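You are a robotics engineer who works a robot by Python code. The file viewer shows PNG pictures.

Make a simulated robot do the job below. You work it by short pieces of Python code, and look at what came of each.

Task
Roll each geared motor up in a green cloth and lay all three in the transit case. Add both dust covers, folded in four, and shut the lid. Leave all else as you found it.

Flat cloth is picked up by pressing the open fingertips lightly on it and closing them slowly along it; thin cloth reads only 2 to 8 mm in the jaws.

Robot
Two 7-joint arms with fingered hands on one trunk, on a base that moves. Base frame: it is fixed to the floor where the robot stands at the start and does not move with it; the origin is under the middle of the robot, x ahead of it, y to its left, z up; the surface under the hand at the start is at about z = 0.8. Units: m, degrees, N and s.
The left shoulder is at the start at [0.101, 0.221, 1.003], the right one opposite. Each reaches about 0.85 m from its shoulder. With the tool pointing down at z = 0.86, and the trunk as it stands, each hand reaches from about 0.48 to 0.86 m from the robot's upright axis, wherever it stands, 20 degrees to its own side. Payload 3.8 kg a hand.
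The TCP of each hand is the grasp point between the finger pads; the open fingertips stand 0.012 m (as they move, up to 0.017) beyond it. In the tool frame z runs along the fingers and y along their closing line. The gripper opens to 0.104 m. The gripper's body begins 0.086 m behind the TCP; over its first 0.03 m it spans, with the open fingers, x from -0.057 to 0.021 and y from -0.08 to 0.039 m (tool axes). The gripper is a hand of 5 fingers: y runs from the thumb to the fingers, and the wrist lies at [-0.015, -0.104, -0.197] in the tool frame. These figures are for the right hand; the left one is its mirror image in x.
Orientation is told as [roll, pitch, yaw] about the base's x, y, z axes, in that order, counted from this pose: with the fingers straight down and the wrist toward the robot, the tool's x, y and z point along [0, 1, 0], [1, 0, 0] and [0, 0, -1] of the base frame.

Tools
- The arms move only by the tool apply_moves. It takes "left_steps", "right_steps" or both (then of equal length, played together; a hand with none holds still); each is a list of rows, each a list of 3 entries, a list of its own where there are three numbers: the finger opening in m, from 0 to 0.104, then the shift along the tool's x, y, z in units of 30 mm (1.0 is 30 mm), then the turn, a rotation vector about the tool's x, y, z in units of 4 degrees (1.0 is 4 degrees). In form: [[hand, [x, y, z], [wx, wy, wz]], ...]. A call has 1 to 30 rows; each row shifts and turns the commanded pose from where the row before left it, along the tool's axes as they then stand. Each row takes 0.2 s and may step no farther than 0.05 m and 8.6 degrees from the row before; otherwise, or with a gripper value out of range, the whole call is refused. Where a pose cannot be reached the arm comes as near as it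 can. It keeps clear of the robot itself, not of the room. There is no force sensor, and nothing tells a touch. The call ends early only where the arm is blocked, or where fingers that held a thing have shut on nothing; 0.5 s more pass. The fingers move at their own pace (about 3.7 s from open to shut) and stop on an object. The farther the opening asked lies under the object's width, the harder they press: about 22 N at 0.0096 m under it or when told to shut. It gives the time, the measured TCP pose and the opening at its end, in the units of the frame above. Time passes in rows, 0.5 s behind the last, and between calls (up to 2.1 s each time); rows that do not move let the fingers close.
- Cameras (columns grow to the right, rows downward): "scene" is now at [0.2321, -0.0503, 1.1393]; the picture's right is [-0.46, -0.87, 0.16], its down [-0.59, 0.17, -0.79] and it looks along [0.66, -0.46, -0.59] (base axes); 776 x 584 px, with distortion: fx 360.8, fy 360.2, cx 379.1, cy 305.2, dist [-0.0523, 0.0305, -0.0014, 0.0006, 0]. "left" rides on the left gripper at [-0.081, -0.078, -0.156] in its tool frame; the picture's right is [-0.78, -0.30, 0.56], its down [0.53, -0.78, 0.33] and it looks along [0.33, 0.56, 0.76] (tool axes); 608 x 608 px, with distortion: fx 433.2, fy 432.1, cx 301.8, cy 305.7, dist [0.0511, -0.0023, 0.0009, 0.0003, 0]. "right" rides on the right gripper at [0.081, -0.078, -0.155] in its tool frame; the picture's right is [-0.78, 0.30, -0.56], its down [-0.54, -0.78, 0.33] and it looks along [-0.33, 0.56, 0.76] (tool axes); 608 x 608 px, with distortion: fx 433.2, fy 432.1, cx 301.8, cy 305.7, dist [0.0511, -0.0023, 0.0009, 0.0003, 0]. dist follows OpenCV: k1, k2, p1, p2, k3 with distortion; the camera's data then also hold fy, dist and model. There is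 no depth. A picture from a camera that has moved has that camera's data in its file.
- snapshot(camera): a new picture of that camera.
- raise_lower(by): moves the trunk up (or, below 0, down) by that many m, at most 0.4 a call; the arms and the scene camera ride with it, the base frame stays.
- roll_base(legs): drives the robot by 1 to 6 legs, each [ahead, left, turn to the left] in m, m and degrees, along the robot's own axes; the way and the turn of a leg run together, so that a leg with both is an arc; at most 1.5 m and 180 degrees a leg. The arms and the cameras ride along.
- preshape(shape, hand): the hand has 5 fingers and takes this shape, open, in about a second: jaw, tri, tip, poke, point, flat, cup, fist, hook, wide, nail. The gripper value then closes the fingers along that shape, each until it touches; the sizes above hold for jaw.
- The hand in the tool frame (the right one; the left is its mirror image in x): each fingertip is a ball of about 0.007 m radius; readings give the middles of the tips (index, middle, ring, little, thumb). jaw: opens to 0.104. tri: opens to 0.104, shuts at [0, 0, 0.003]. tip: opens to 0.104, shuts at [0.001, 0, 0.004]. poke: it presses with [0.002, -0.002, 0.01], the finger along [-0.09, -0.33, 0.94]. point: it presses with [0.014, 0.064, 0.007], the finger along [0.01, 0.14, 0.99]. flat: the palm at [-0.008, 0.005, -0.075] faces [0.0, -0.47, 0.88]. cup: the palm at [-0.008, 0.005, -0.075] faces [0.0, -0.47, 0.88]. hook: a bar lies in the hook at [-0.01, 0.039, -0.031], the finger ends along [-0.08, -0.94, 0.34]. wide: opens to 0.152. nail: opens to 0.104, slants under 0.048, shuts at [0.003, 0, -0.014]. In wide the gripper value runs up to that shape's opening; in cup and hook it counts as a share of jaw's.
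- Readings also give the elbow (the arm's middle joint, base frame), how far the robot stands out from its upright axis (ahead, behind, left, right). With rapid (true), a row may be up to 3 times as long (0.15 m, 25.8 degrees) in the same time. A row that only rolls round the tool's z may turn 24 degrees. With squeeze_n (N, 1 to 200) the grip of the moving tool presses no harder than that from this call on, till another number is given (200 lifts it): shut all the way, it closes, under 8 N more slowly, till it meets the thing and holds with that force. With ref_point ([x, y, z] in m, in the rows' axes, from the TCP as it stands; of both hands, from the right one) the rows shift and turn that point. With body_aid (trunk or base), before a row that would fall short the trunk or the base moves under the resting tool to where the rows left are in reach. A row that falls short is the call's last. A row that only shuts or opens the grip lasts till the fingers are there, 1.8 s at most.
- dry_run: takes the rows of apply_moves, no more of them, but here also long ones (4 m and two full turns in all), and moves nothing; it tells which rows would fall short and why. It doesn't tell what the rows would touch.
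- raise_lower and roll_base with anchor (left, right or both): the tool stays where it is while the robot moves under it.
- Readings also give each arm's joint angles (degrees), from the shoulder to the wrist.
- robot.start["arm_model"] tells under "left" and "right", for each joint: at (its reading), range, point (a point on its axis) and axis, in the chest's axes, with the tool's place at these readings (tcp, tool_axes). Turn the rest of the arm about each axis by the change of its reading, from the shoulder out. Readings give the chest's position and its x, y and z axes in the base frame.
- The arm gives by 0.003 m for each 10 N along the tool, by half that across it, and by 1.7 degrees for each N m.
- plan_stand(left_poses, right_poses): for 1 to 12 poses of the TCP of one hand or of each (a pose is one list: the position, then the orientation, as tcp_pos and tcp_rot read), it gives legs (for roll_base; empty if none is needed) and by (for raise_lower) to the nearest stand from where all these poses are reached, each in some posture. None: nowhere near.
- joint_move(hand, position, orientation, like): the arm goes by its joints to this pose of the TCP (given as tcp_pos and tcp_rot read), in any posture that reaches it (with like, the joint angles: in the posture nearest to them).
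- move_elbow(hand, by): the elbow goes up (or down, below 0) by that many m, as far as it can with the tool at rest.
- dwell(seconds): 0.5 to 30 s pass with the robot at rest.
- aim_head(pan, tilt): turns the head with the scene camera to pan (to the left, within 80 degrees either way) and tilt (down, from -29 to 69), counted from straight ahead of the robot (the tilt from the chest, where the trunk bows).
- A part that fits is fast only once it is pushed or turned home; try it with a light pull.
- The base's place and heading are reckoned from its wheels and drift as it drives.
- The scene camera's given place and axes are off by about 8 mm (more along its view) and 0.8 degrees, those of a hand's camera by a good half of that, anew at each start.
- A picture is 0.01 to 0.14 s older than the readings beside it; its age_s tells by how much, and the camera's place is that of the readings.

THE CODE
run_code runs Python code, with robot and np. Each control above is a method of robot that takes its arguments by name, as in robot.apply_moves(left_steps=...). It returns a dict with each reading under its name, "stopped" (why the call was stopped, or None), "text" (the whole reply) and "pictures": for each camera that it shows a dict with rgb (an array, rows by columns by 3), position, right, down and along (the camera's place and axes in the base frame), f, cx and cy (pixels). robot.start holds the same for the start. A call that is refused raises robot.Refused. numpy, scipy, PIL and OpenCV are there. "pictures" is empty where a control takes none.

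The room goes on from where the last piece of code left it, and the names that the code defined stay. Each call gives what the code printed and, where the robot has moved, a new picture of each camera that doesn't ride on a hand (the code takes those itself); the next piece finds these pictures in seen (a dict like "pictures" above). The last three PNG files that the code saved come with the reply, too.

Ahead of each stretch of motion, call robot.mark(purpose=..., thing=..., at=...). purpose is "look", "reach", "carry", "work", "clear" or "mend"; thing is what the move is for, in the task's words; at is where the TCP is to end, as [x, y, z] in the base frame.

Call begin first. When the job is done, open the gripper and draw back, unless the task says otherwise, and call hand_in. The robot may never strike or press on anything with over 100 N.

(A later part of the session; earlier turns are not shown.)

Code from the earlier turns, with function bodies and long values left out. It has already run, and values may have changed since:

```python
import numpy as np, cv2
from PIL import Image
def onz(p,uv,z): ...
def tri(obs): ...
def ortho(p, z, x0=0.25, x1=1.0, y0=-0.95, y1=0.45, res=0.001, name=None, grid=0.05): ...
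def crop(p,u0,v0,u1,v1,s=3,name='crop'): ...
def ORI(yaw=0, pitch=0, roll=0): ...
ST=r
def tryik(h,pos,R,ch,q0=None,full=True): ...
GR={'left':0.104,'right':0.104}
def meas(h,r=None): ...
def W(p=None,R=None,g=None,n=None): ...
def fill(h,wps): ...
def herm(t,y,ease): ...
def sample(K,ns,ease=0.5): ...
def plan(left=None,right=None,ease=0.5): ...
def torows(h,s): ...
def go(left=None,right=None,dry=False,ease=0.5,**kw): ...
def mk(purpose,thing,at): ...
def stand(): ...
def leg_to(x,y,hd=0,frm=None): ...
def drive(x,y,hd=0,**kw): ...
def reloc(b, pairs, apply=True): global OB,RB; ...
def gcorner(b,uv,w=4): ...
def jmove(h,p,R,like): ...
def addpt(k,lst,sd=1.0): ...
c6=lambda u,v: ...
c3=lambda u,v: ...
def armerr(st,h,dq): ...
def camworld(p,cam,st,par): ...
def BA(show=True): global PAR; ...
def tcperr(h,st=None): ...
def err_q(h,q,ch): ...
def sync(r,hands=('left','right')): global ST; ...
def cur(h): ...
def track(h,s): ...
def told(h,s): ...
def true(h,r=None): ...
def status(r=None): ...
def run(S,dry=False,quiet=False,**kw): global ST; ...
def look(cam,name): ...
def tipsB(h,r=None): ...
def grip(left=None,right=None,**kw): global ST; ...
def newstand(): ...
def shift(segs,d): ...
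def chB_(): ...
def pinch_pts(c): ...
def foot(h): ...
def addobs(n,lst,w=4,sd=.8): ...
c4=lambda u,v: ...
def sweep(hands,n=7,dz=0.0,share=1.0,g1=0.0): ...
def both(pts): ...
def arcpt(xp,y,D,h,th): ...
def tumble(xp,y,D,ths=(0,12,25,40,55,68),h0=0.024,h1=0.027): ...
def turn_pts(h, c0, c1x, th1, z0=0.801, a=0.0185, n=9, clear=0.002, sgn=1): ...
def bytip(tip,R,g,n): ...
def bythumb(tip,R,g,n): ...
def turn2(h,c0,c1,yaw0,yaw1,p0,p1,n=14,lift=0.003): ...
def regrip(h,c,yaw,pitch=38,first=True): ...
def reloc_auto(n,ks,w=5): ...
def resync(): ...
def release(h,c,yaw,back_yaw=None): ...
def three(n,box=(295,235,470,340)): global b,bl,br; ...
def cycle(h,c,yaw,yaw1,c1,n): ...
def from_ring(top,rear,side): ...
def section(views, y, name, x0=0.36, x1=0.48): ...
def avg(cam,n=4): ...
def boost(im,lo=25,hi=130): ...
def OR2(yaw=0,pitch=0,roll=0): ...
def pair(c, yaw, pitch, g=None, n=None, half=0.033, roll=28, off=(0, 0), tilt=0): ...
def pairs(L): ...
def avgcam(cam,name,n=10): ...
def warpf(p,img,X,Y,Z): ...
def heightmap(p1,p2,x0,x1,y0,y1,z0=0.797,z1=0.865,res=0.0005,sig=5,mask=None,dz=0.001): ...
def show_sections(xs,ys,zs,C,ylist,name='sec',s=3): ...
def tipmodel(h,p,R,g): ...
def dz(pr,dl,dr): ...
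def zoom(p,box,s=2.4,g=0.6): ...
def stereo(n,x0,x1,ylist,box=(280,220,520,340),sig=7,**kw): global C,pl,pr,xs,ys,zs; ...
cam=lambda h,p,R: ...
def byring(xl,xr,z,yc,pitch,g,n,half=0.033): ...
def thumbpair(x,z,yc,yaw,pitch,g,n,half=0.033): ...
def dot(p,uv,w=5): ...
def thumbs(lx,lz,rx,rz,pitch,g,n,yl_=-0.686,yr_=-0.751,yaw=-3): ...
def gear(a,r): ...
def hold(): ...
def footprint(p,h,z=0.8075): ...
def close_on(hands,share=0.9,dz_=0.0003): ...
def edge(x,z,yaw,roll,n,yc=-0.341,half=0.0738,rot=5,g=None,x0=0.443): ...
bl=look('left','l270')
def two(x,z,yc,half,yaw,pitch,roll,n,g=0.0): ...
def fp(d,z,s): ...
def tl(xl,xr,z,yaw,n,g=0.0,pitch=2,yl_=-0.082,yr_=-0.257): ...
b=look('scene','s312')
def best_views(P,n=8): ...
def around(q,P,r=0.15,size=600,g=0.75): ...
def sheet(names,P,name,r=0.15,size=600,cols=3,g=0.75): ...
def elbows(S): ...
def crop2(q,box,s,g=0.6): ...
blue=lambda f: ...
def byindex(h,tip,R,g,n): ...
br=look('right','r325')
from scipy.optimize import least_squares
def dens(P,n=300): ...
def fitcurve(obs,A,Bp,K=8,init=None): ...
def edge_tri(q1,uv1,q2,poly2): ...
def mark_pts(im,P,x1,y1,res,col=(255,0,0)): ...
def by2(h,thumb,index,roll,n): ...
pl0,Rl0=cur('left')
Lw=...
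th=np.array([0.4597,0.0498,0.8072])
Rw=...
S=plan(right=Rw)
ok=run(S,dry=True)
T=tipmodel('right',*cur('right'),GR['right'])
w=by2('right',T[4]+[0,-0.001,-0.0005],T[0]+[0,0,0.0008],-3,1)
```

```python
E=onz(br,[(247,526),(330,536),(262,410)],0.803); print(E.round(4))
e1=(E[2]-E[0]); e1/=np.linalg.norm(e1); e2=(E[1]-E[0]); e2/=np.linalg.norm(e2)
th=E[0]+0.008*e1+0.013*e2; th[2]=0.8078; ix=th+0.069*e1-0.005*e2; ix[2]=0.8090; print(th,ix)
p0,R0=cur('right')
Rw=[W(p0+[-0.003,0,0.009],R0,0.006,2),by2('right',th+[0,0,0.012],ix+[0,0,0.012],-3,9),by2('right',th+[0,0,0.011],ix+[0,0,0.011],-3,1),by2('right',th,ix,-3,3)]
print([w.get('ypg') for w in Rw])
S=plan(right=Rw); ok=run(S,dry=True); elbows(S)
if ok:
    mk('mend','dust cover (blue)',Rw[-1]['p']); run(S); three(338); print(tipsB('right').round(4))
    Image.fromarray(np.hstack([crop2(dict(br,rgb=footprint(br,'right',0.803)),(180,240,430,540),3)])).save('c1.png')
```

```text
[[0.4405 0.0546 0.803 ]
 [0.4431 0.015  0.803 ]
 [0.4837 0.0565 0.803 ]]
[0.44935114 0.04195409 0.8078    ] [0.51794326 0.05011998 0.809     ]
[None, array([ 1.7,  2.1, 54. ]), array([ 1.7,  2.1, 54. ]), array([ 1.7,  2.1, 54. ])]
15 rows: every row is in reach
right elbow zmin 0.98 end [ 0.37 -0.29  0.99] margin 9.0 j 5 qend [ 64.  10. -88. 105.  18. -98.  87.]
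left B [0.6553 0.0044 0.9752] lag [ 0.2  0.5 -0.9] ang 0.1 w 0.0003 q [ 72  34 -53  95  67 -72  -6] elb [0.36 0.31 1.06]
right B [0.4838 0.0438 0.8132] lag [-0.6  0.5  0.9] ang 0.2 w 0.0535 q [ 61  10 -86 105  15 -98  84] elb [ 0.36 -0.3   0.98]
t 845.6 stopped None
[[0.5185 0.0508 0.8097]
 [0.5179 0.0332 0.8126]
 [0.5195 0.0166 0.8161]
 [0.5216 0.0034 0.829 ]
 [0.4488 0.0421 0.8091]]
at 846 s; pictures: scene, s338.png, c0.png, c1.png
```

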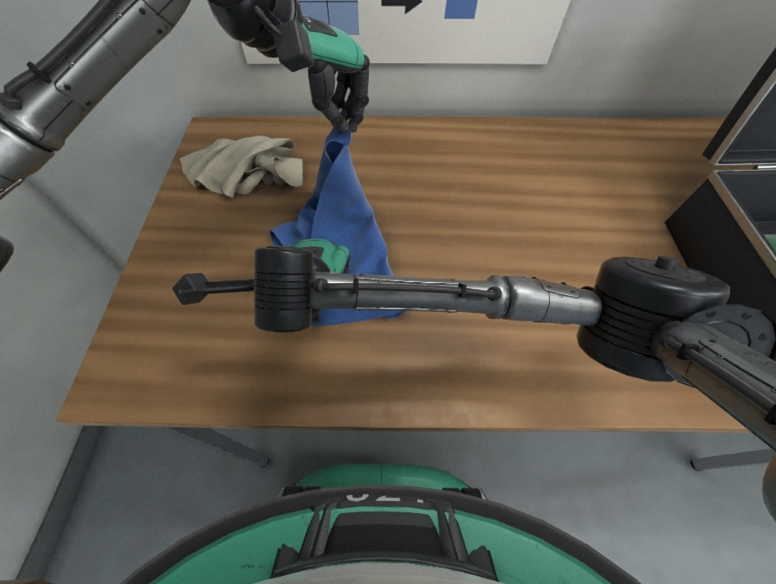

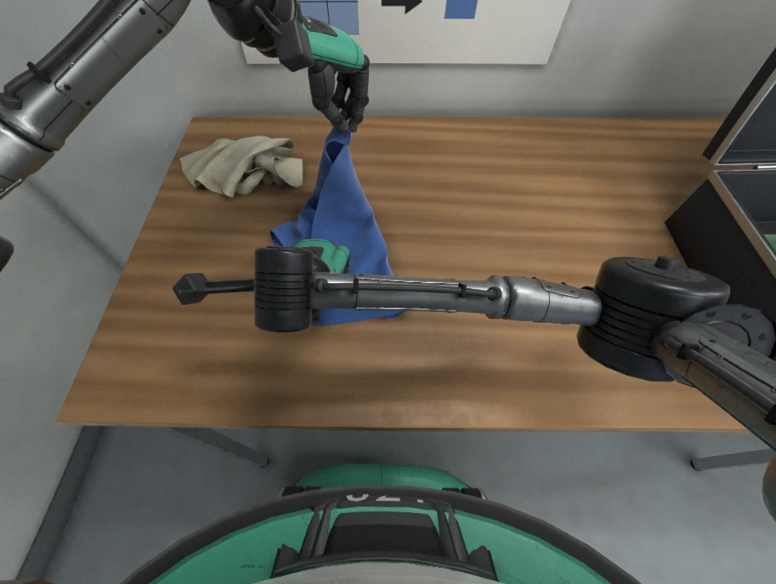

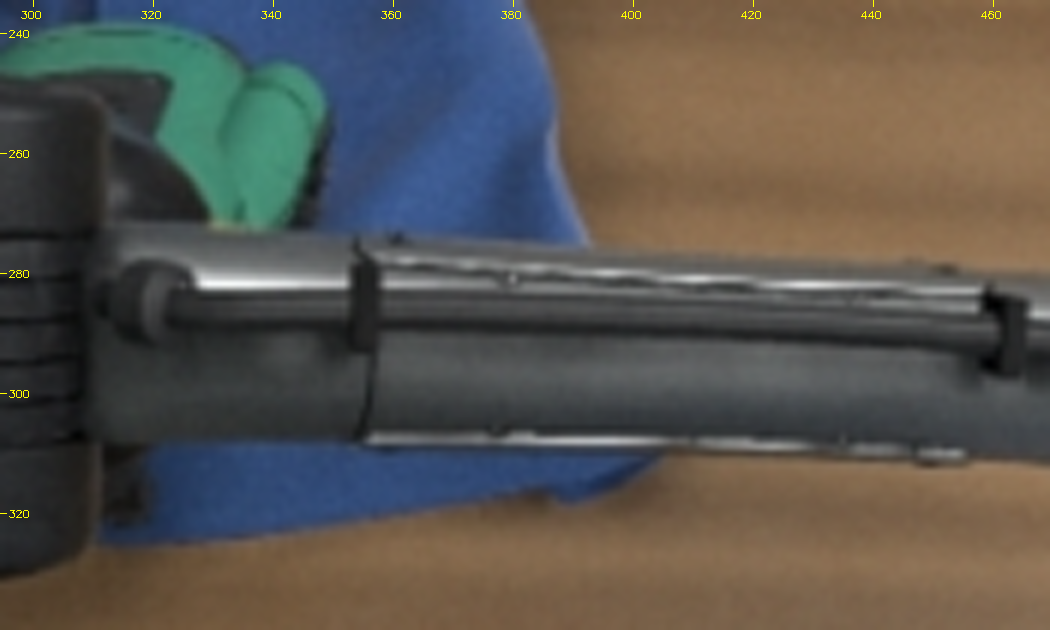

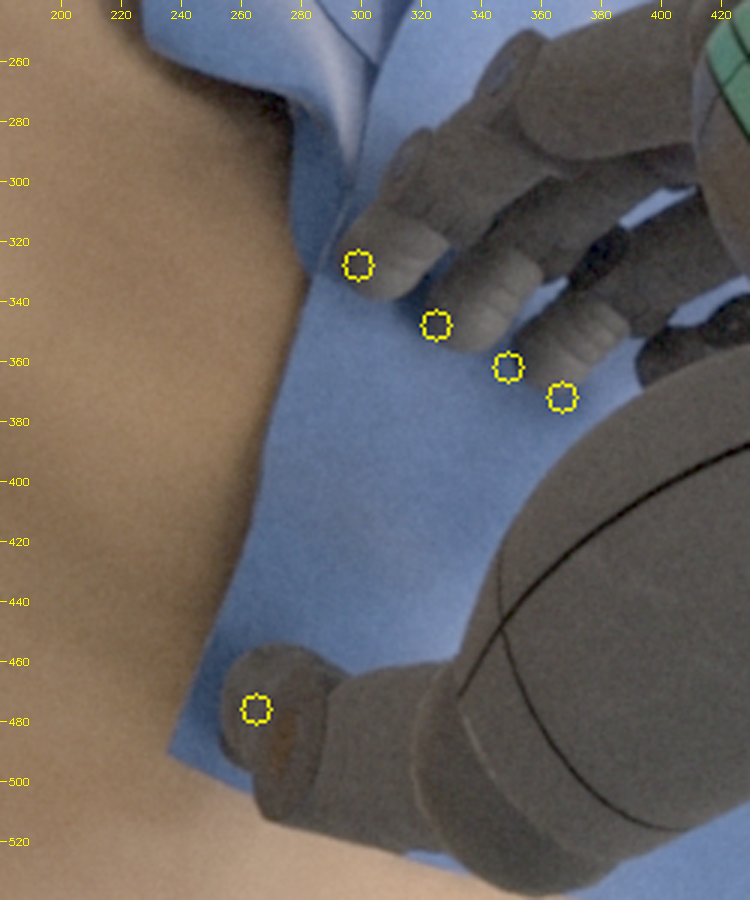

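```python
def close_to(hands,g1,share=0.95,dz_=0.0,step=0.0035,extra=0):
    S={}; n=max(int(np.ceil(max(GR[h]-g1 for h in hands)/step)),1)
    for h in hands:
        p,R=cur(h); g0=GR[h]; d=R[:,1].copy(); d[2]=0; d/=np.linalg.norm(d); sh=share[h] if isinstance(share,dict) else share
        S[h]=[(p+d*sh*(g0-g1)/2*(i/n)+[0,0,dz_*i/n],R,g0+(g1-g0)*i/n) for i in range(1,n+1)]
        if extra: S[h]+=[(S[h][-1][0],R,g) for g in (0.008,0.003,0.0,0.0) if g<g1]
    run(S)
    for h in hands: print(h,np.array(ST[h+'_fingertips'])[[0,1,4]].round(4).tolist())
mk('work','dust cover (blue)',[0.50,0.044,0.812])
close_to(['right'],0.033,dz_=-0.0003)
br=look('right','r339'); Image.fromarray(crop2(br,(180,240,430,540),3)).save('c1.png')
```

```text
left B [0.6553 0.0044 0.9752] lag [ 0.2  0.5 -0.9] ang 0.1 w 0.0003 q [ 72  34 -53  95  67 -72  -6] elb [0.36 0.31 1.06]
right B [0.4936 0.0443 0.8133] lag [-0.8  0.7  1.3] ang 0.2 w 0.0347 q [ 61  10 -85 104  15 -97  83] elb [ 0.36 -0.3   0.98]
t 847.4 stopped None
right [[0.006, 0.0236, 0.0041], [-0.0114, 0.0226, 0.0034], [0.0001, -0.025, 0.0031]]
at 848 s; pictures: scene, r339.png, c1.png
```

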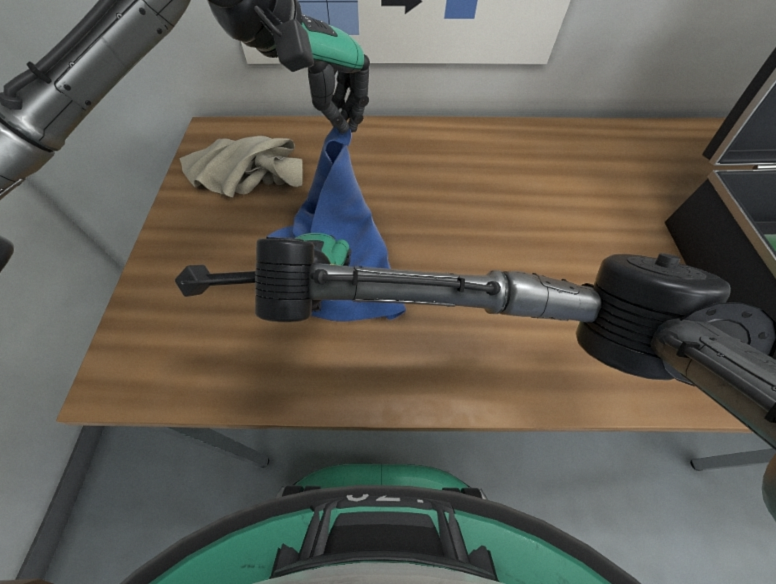

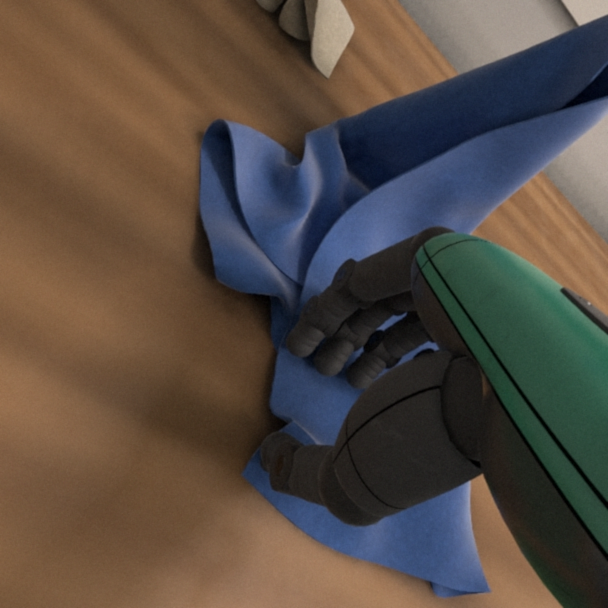

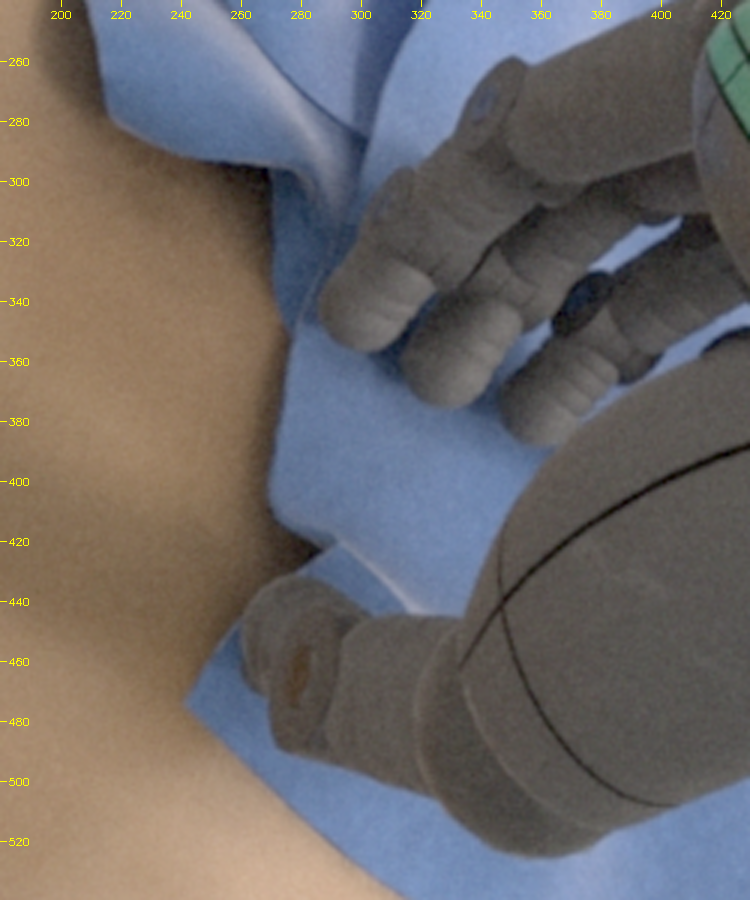

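```python
try: close_to(['right'],0.012,dz_=0.0005,extra=1)
except RuntimeError as e: print(e)
three(340); Image.fromarray(crop2(br,(180,240,430,540),3)).save('c1.png')
```

```text
left B [0.6551 0.0045 0.9754] lag [ 0.   0.6 -0.7] ang 0.1 w 0.0003 q [ 72  34 -53  95  67 -72  -6] elb [0.36 0.31 1.06]
right B [0.5042 0.044  0.8133] lag [-0.3  0.1  0.8] ang 0.2 w 0.0066 q [ 62  10 -84 102  16 -95  82] elb [ 0.36 -0.3   0.98]
t 850.4 stopped None
right [[0.0053, 0.011, 0.0046], [-0.0109, 0.0096, 0.0037], [0.0004, -0.0036, -0.0001]]
at 851 s; pictures: scene, s340.png, c0.png, c1.png
```

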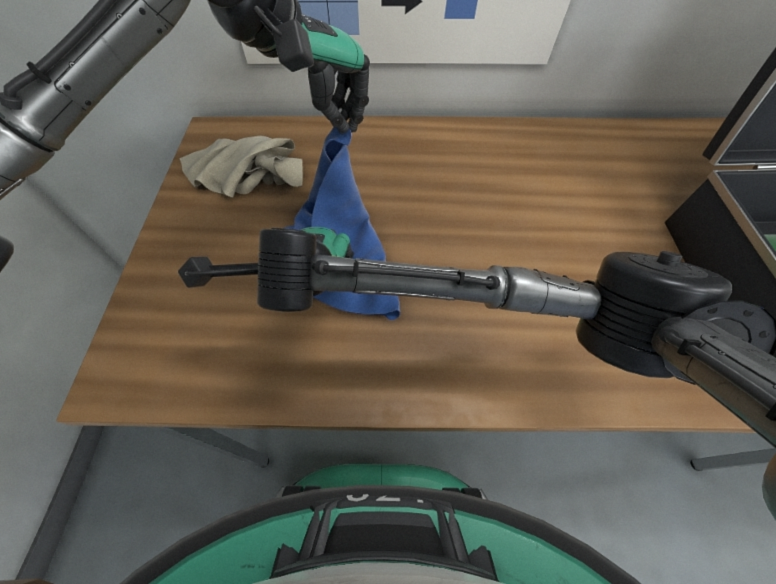

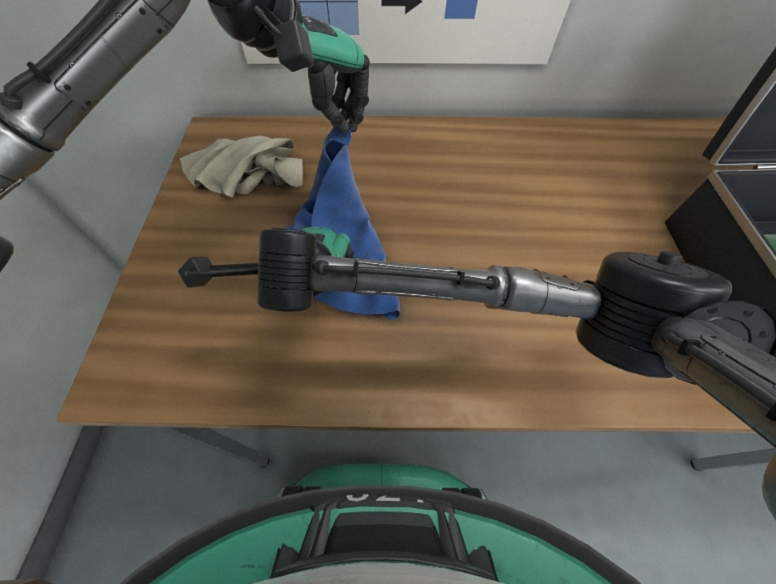

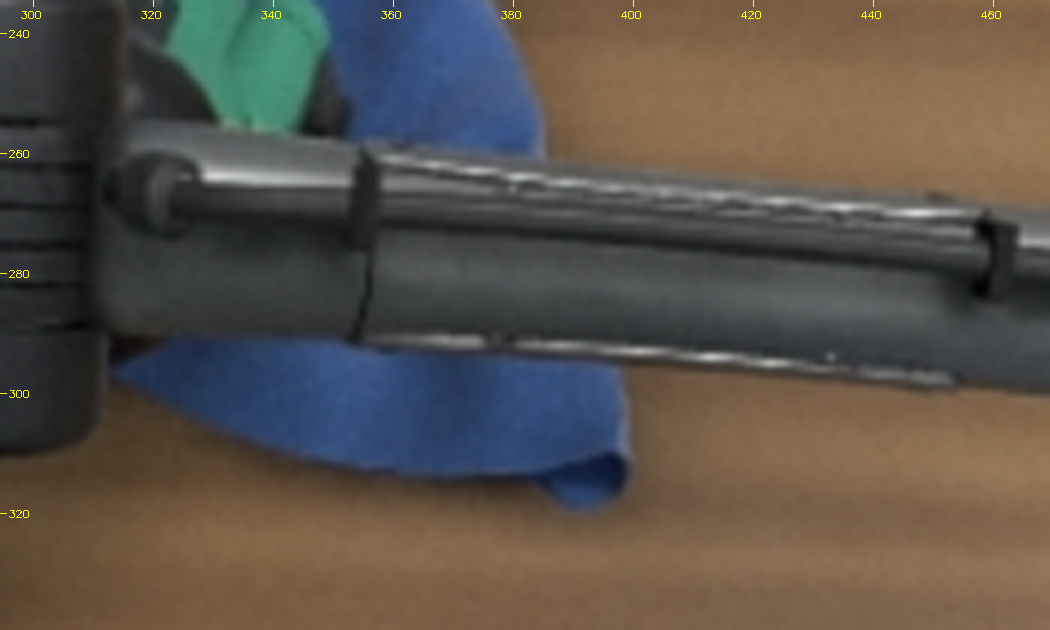

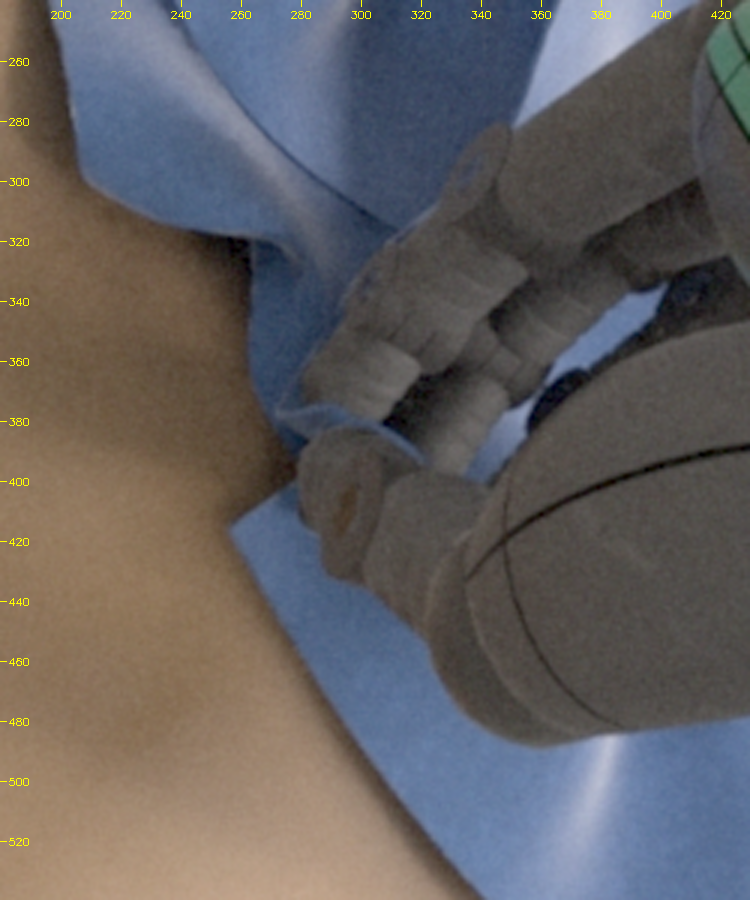

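```python
mk('work','dust cover (blue)',[0.56,-0.15,1.0])
L=[(W([0.655,0.008,0.99],ORI(-54,3,5),0.0,4),W([0.503,0.028,0.855],ORI(6,2,-2),0.0,4)),
   (W([0.64,0.025,1.02],ORI(-57,2,3),0.0,5),W([0.525,-0.06,0.925],ORI(28,1,0),0.0,5)),
   (W([0.61,0.035,1.05],ORI(-61,1,0),0.0,5),W([0.555,-0.16,1.0],ORI(52,1,0),0.0,5))]
S=plan(**pairs(L)); ok=run(S,dry=True); elbows(S)
print([round(np.linalg.norm(cam('left',*a[:2])-cam('right',*c_[:2])),2) for a,c_ in zip(S['left'],S['right'])])
if ok:
    run(S); three(341); crop(b,220,0,540,340,3,'c0')
```

```text
14 rows: every row is in reach
left elbow zmin 1.06 end [0.36 0.33 1.09] margin 33.0 j 5 qend [ 77.  39. -48.  97.  84. -82. -11.]
right elbow zmin 0.99 end [ 0.3 -0.5  1.1] margin 18.0 j 5 qend [ 76.  56. -58. 117.  82. -69.   5.]
[np.float64(0.22), np.float64(0.21), np.float64(0.2), np.float64(0.19), np.float64(0.18), np.float64(0.17), np.float64(0.16), np.float64(0.15), np.float64(0.16), np.float64(0.17), np.float64(0.18), np.float64(0.21), np.float64(0.23), np.float64(0.25)]
left B [0.6104 0.0354 1.0494] lag [ 0.4  0.4 -0.7] ang 0.2 w 0.0003 q [ 77  39 -47  97  84 -83 -11] elb [0.36 0.33 1.09]
right B [ 0.5548 -0.1598  0.9997] lag [-0.3  0.2 -0.3] ang 0.3 w 0.0056 q [ 74  55 -56 116  81 -70   4] elb [ 0.3  -0.5   1.09]
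t 853.9 stopped None
at 855 s; pictures: scene, s341.png, c1.png, c0.png
```

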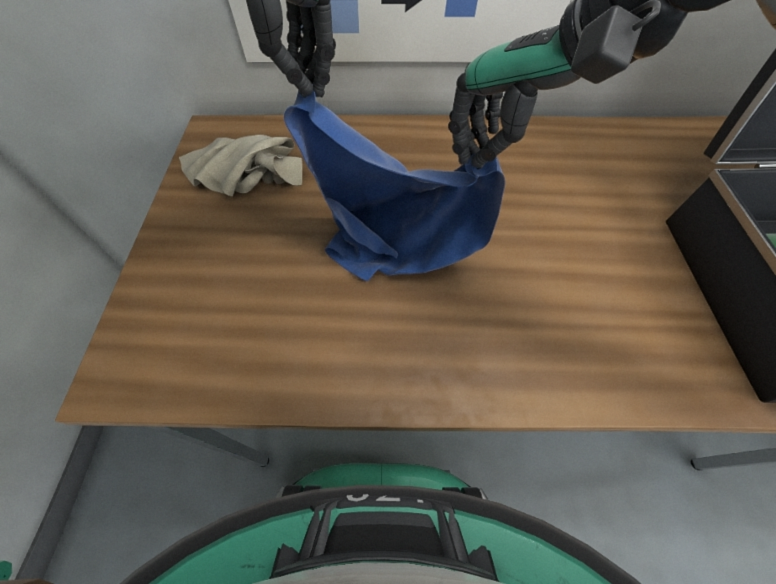

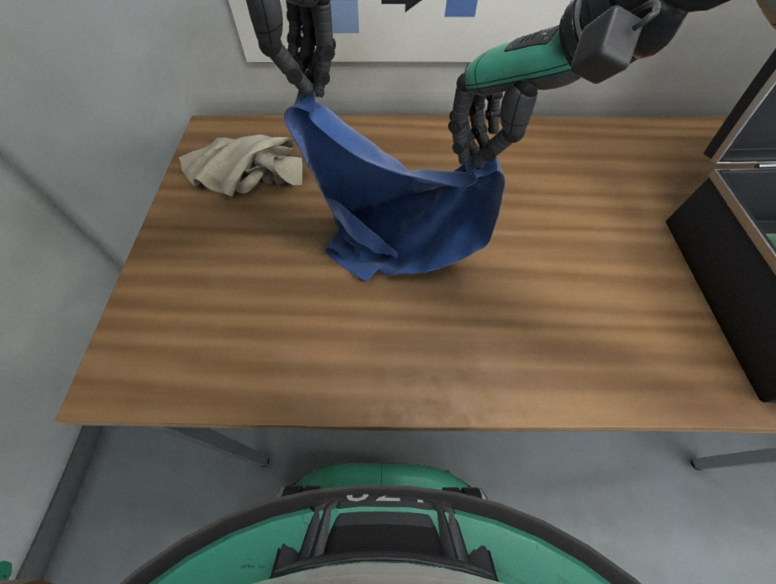

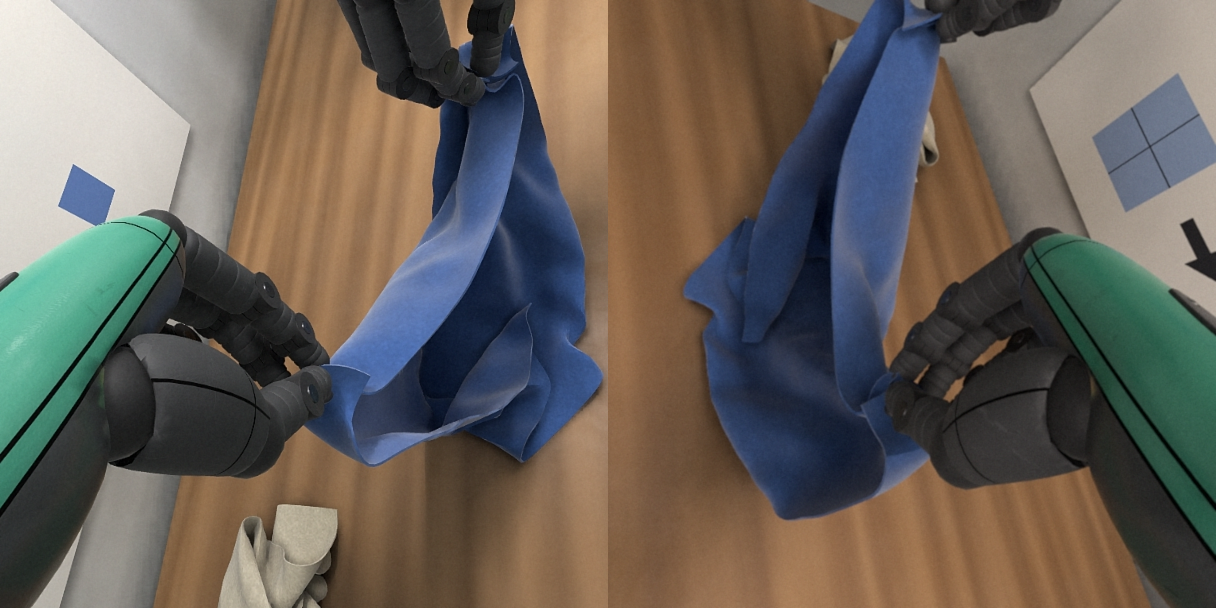

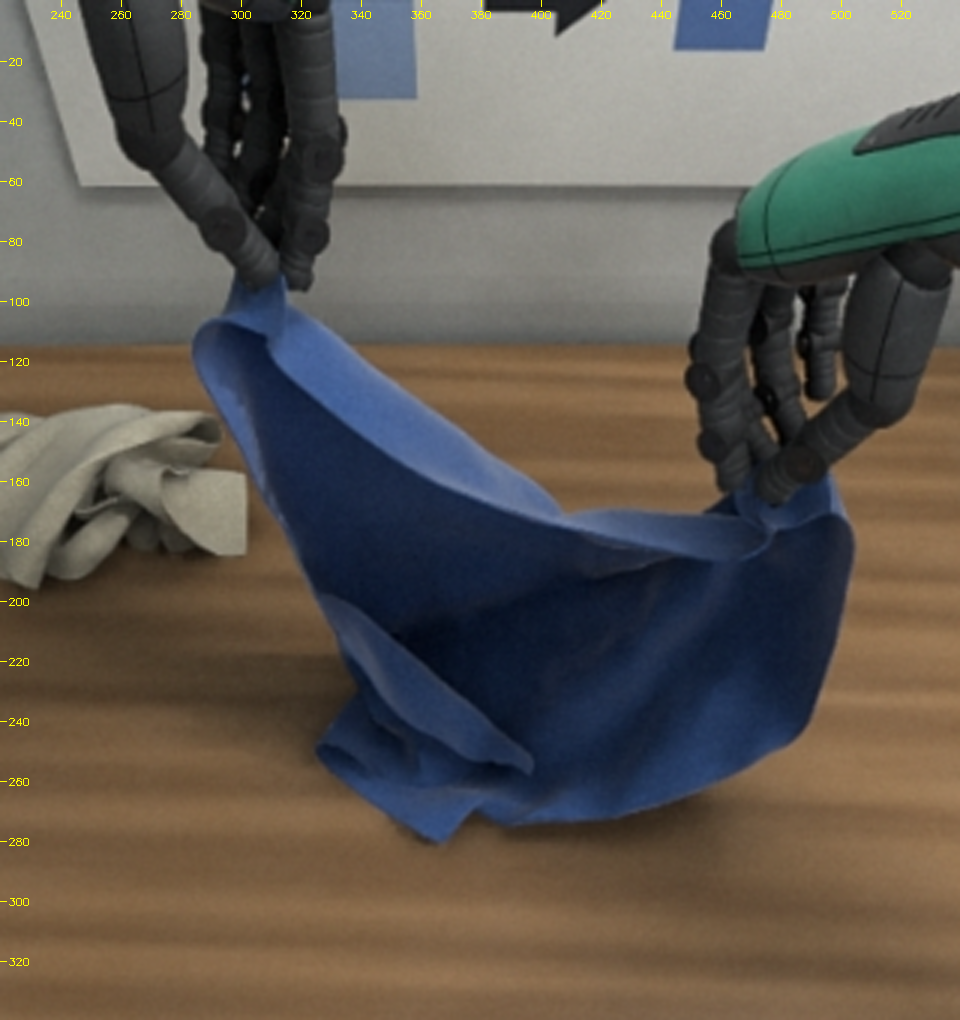

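```python
sc=[(309.3,115),(320,128.3),(346.7,149),(380,166.7),(410,176.7),(436.7,184),(463.3,186.7),(476.7,181.7)]
lc=[(367,390),(400,372),(440,325),(475,272),(500,215),(515,160),(523,110),(521,80)]
rc=[(297,28),(275,75),(245,125),(232,170),(226,240),(224,310),(228,380),(240,407),(255,416)]
A=true('left')[0]+[-0.003,-0.003,-0.003]; Bp=true('right')[0]+[-0.003,0.003,-0.003]
Cv,Ln,e=fitcurve([(b,sc),(bl,lc),(br,rc)],A,Bp,K=10,init=[-0.03,0,-0.04]); print(Ln,e,np.linalg.norm(A-Bp)); print(Cv[::15].round(3))
```

```text
0.2784090380570201 1.3274236411292084 0.20336215111151124
[[ 0.607  0.032  1.046]
 [ 0.6    0.033  1.024]
 [ 0.591  0.02   1.005]
 [ 0.579  0.002  0.996]
 [ 0.566 -0.016  0.997]
 [ 0.557 -0.035  0.992]
 [ 0.554 -0.051  0.983]
 [ 0.549 -0.062  0.984]
 [ 0.544 -0.082  0.984]
 [ 0.542 -0.098  0.98 ]
 [ 0.544 -0.099  0.976]
 [ 0.54  -0.118  0.973]
 [ 0.535 -0.15   0.975]
 [ 0.545 -0.161  0.99 ]]
at 855 s; pictures: none, as the robot has not moved
```

```python
mk('work','dust cover (blue)',[0.50,-0.10,1.175])
L=[(W([0.575,0.03,1.105],ORI(-64,1),0.0,4),W([0.555,-0.21,1.085],ORI(61,1),0.0,4)),two(0.50,1.175,-0.10,0.125,66,1,0,6)]
S=plan(**pairs(L)); ok=run(S,dry=True); elbows(S)
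if ok:
    try: run(S)
    except RuntimeError as e: print(e)
    three(342); crop(b,180,0,640,380,2,'c0')
```

```text
10 rows: every row is in reach
left elbow zmin 1.09 end [0.36 0.35 1.15] margin 21.0 j 5 qend [ 91.  41. -43. 109.  99. -94.   3.]
right elbow zmin 1.1 end [ 0.3  -0.51  1.16] margin 23.0 j 5 qend [ 92.  58. -44. 109. 110. -92.  -9.]
left B [0.4995 0.0245 1.1747] lag [-0.5 -0.4 -0.4] ang 0.2 w 0.0003 q [ 88  39 -39 109  96 -97   3] elb [0.36 0.34 1.14]
right B [ 0.4991 -0.2249  1.1743] lag [-1.   0.1 -0.7] ang 0.2 w 0.0053 q [ 90  58 -43 109 109 -92 -10] elb [ 0.3  -0.51  1.15]
t 857.7 stopped None
at 860 s; pictures: scene, s342.png, c1.png, c0.png
```

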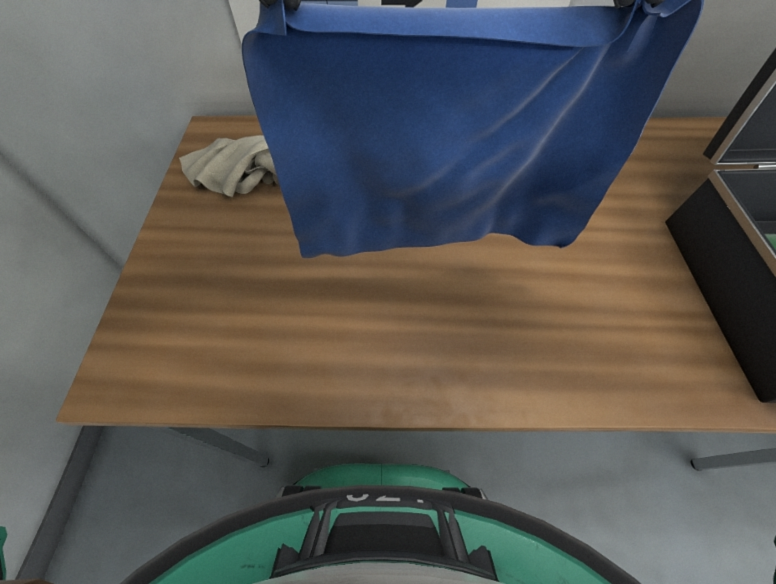

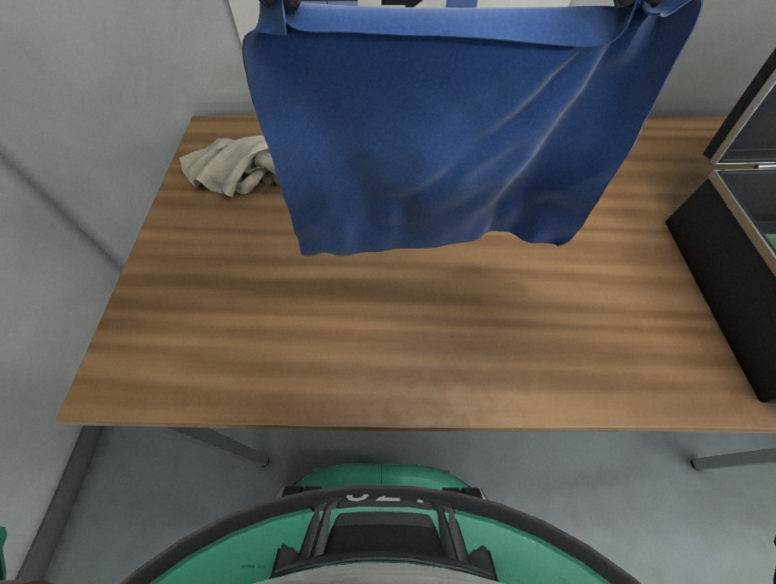

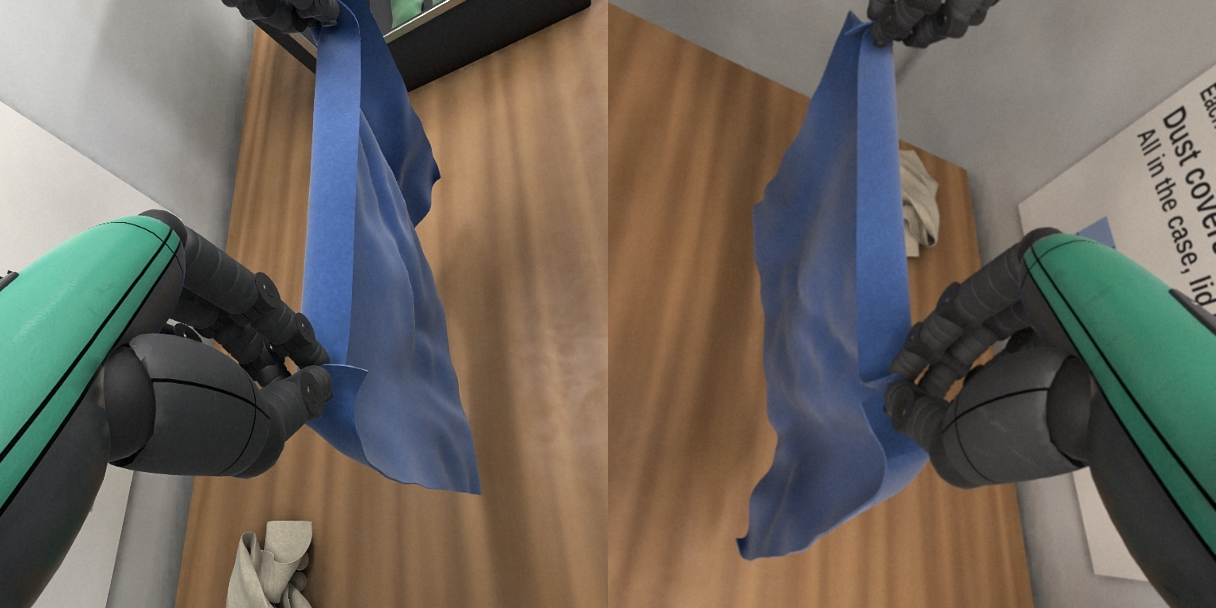

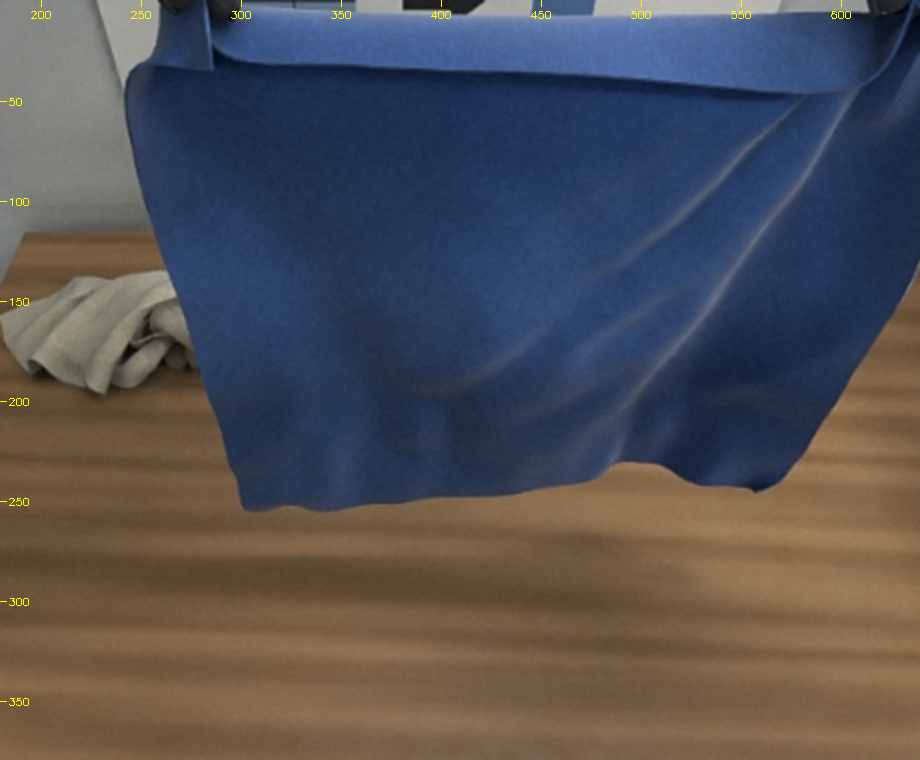

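```python
three(343)
Image.fromarray(np.hstack([crop2(bl,(380,140,500,510),2),crop2(br,(110,180,260,550),2),crop2(br,(110,500,260,593),8)[:740],])).save('c0.png')
Image.fromarray(np.vstack([crop2(b,(280,210,600,270),5),crop2(b,(230,0,550,60),5),crop2(b,(400,0,720,60),5)])).save('c1.png')
```

```text
at 860 s; pictures: s343.png, c0.png, c1.png
```

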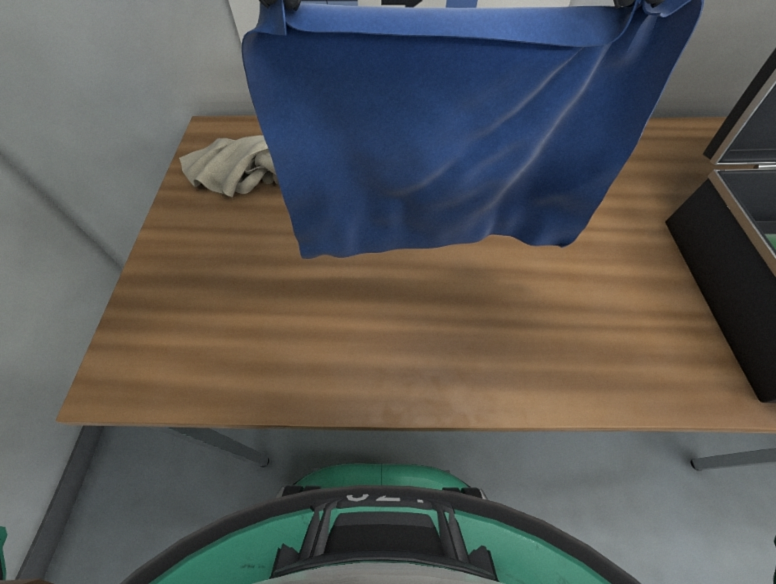

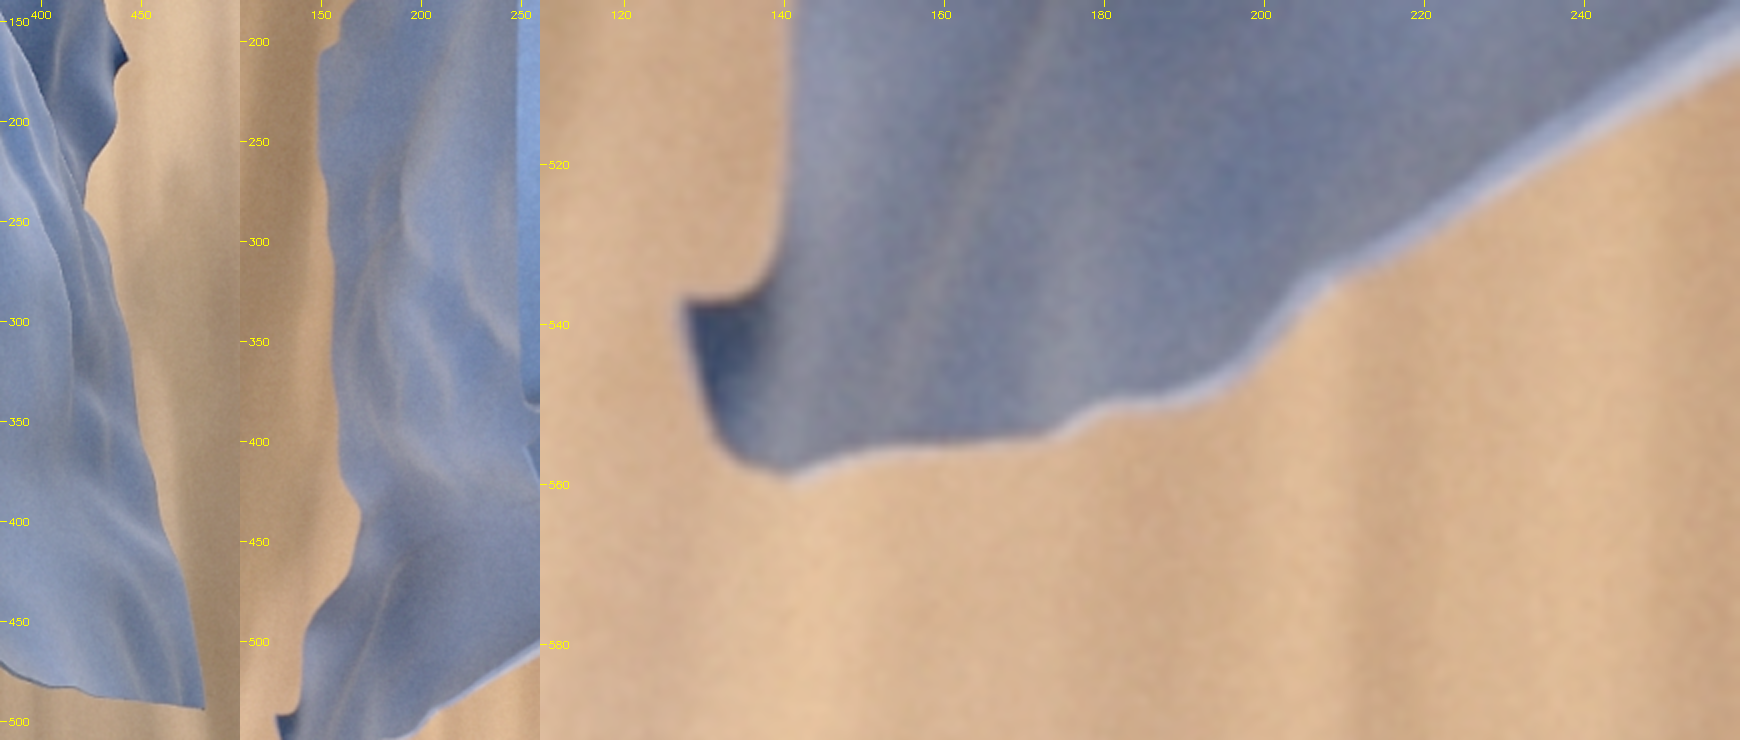

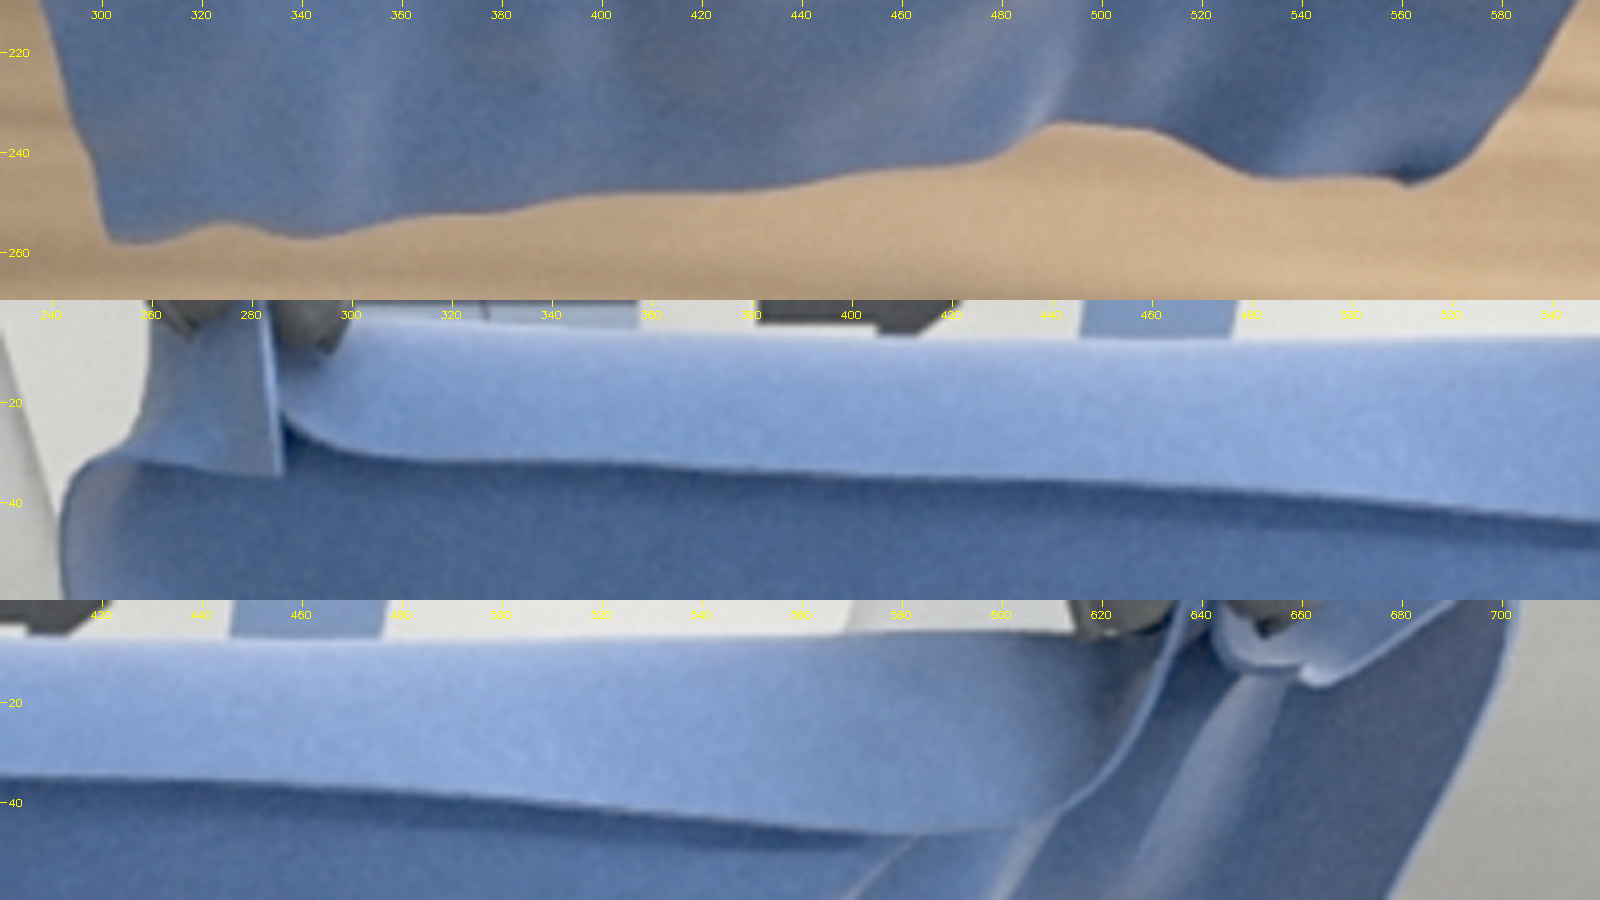

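```python
c4=tri([(b,(301.5,257.5)),(bl,(482,494))]); c3=tri([(b,(561,246.5)),(bl,(444,170)),(br,(127.5,537))]); print(c4,c3)
print(tri([(b,(490,234)),(br,(170,437))]), tri([(b,(573,241)),(br,(141,559))]))
print(np.linalg.norm(c4[0]-c3[0]))
print(tri([(b,(286,34)),(bl,(367,371))]), edge_tri(b,(450,36),bl,[(348,362),(352,300),(356,200),(359,110)]),edge_tri(b,(450,7),bl,[(303,310),(306,240),(311,160),(316,70)]))
```

```text
(array([0.5046, 0.0577, 0.8753]), [array([-0.2,  0.1]), array([-0.2, -0.3])]) (array([ 0.5049, -0.2858,  0.9031]), [array([-0.5,  1. ]), array([-0.6, -1. ]), array([ 0.8, -0.8])])
(array([ 0.5414, -0.2038,  0.8845]), [array([0.5, 0.5]), array([ 0.8, -0.7])]) (array([ 0.5159, -0.304 ,  0.9042]), [array([-0.5, -0.4]), array([-0.9,  0.9])])
0.34462324355736657
(array([0.4819, 0.0135, 1.1538]), [array([-0.8,  0.6]), array([-0.8, -1.3])]) (array([ 0.4887, -0.099 ,  1.1504]), np.float64(0.2)) (array([ 0.5151, -0.0999,  1.1571]), np.float64(0.6))
at 860 s; pictures: none, as the robot has not moved
```

```python
def two2(x,z,yc,half,yaw,n,dxr=0.0,dzr=0.0,pitch=1,roll=0,g=0.0):
    return W([x,yc+half,z],ORI(-yaw,pitch,-roll),g,n),W([x+dxr,yc-half,z+dzr],ORI(yaw,pitch,roll),g,n)
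mk('work','dust cover (blue)',[0.67,-0.16,0.94])
L=[two2(0.455,1.112,-0.16,0.1225,68,7,0,-0.014),two2(0.52,1.066,-0.16,0.1225,68,5,0,-0.014),two2(0.595,1.017,-0.16,0.1225,68,5,0,-0.014),
   two2(0.645,0.972,-0.16,0.1225,68,4,-0.004,-0.013),two2(0.672,0.938,-0.16,0.1225,68,4,-0.006,-0.012)]
S=plan(**pairs(L)); ok=run(S,dry=True); elbows(S)
if ok:
    try: run(S)
    except RuntimeError as e: print(e)
    three(344); crop(b,280,100,680,360,3,'c0')
```

```text
25 rows: every row is in reach
left elbow zmin 1.07 end [0.39 0.26 1.07] margin 19.0 j 5 qend [ 77.  24. -61.  74.  82. -69. -27.]
right elbow zmin 1.08 end [ 0.33 -0.48  1.08] margin 21.0 j 3 qend [ 72.  48. -55.  76.  98. -74. -49.]
left B [ 0.6721 -0.0384  0.9375] lag [ 0.1 -0.5 -0.8] ang 0.2 w 0.0003 q [ 74  22 -54  74  78 -73 -28] elb [0.39 0.26 1.06]
right B [ 0.6659 -0.2823  0.9252] lag [-0.2  0.3 -0.8] ang 0.1 w 0.0046 q [ 70  48 -52  75  97 -75 -50] elb [ 0.32 -0.48  1.07]
t 865.4 stopped None
at 866 s; pictures: scene, s344.png, c1.png, c0.png
```

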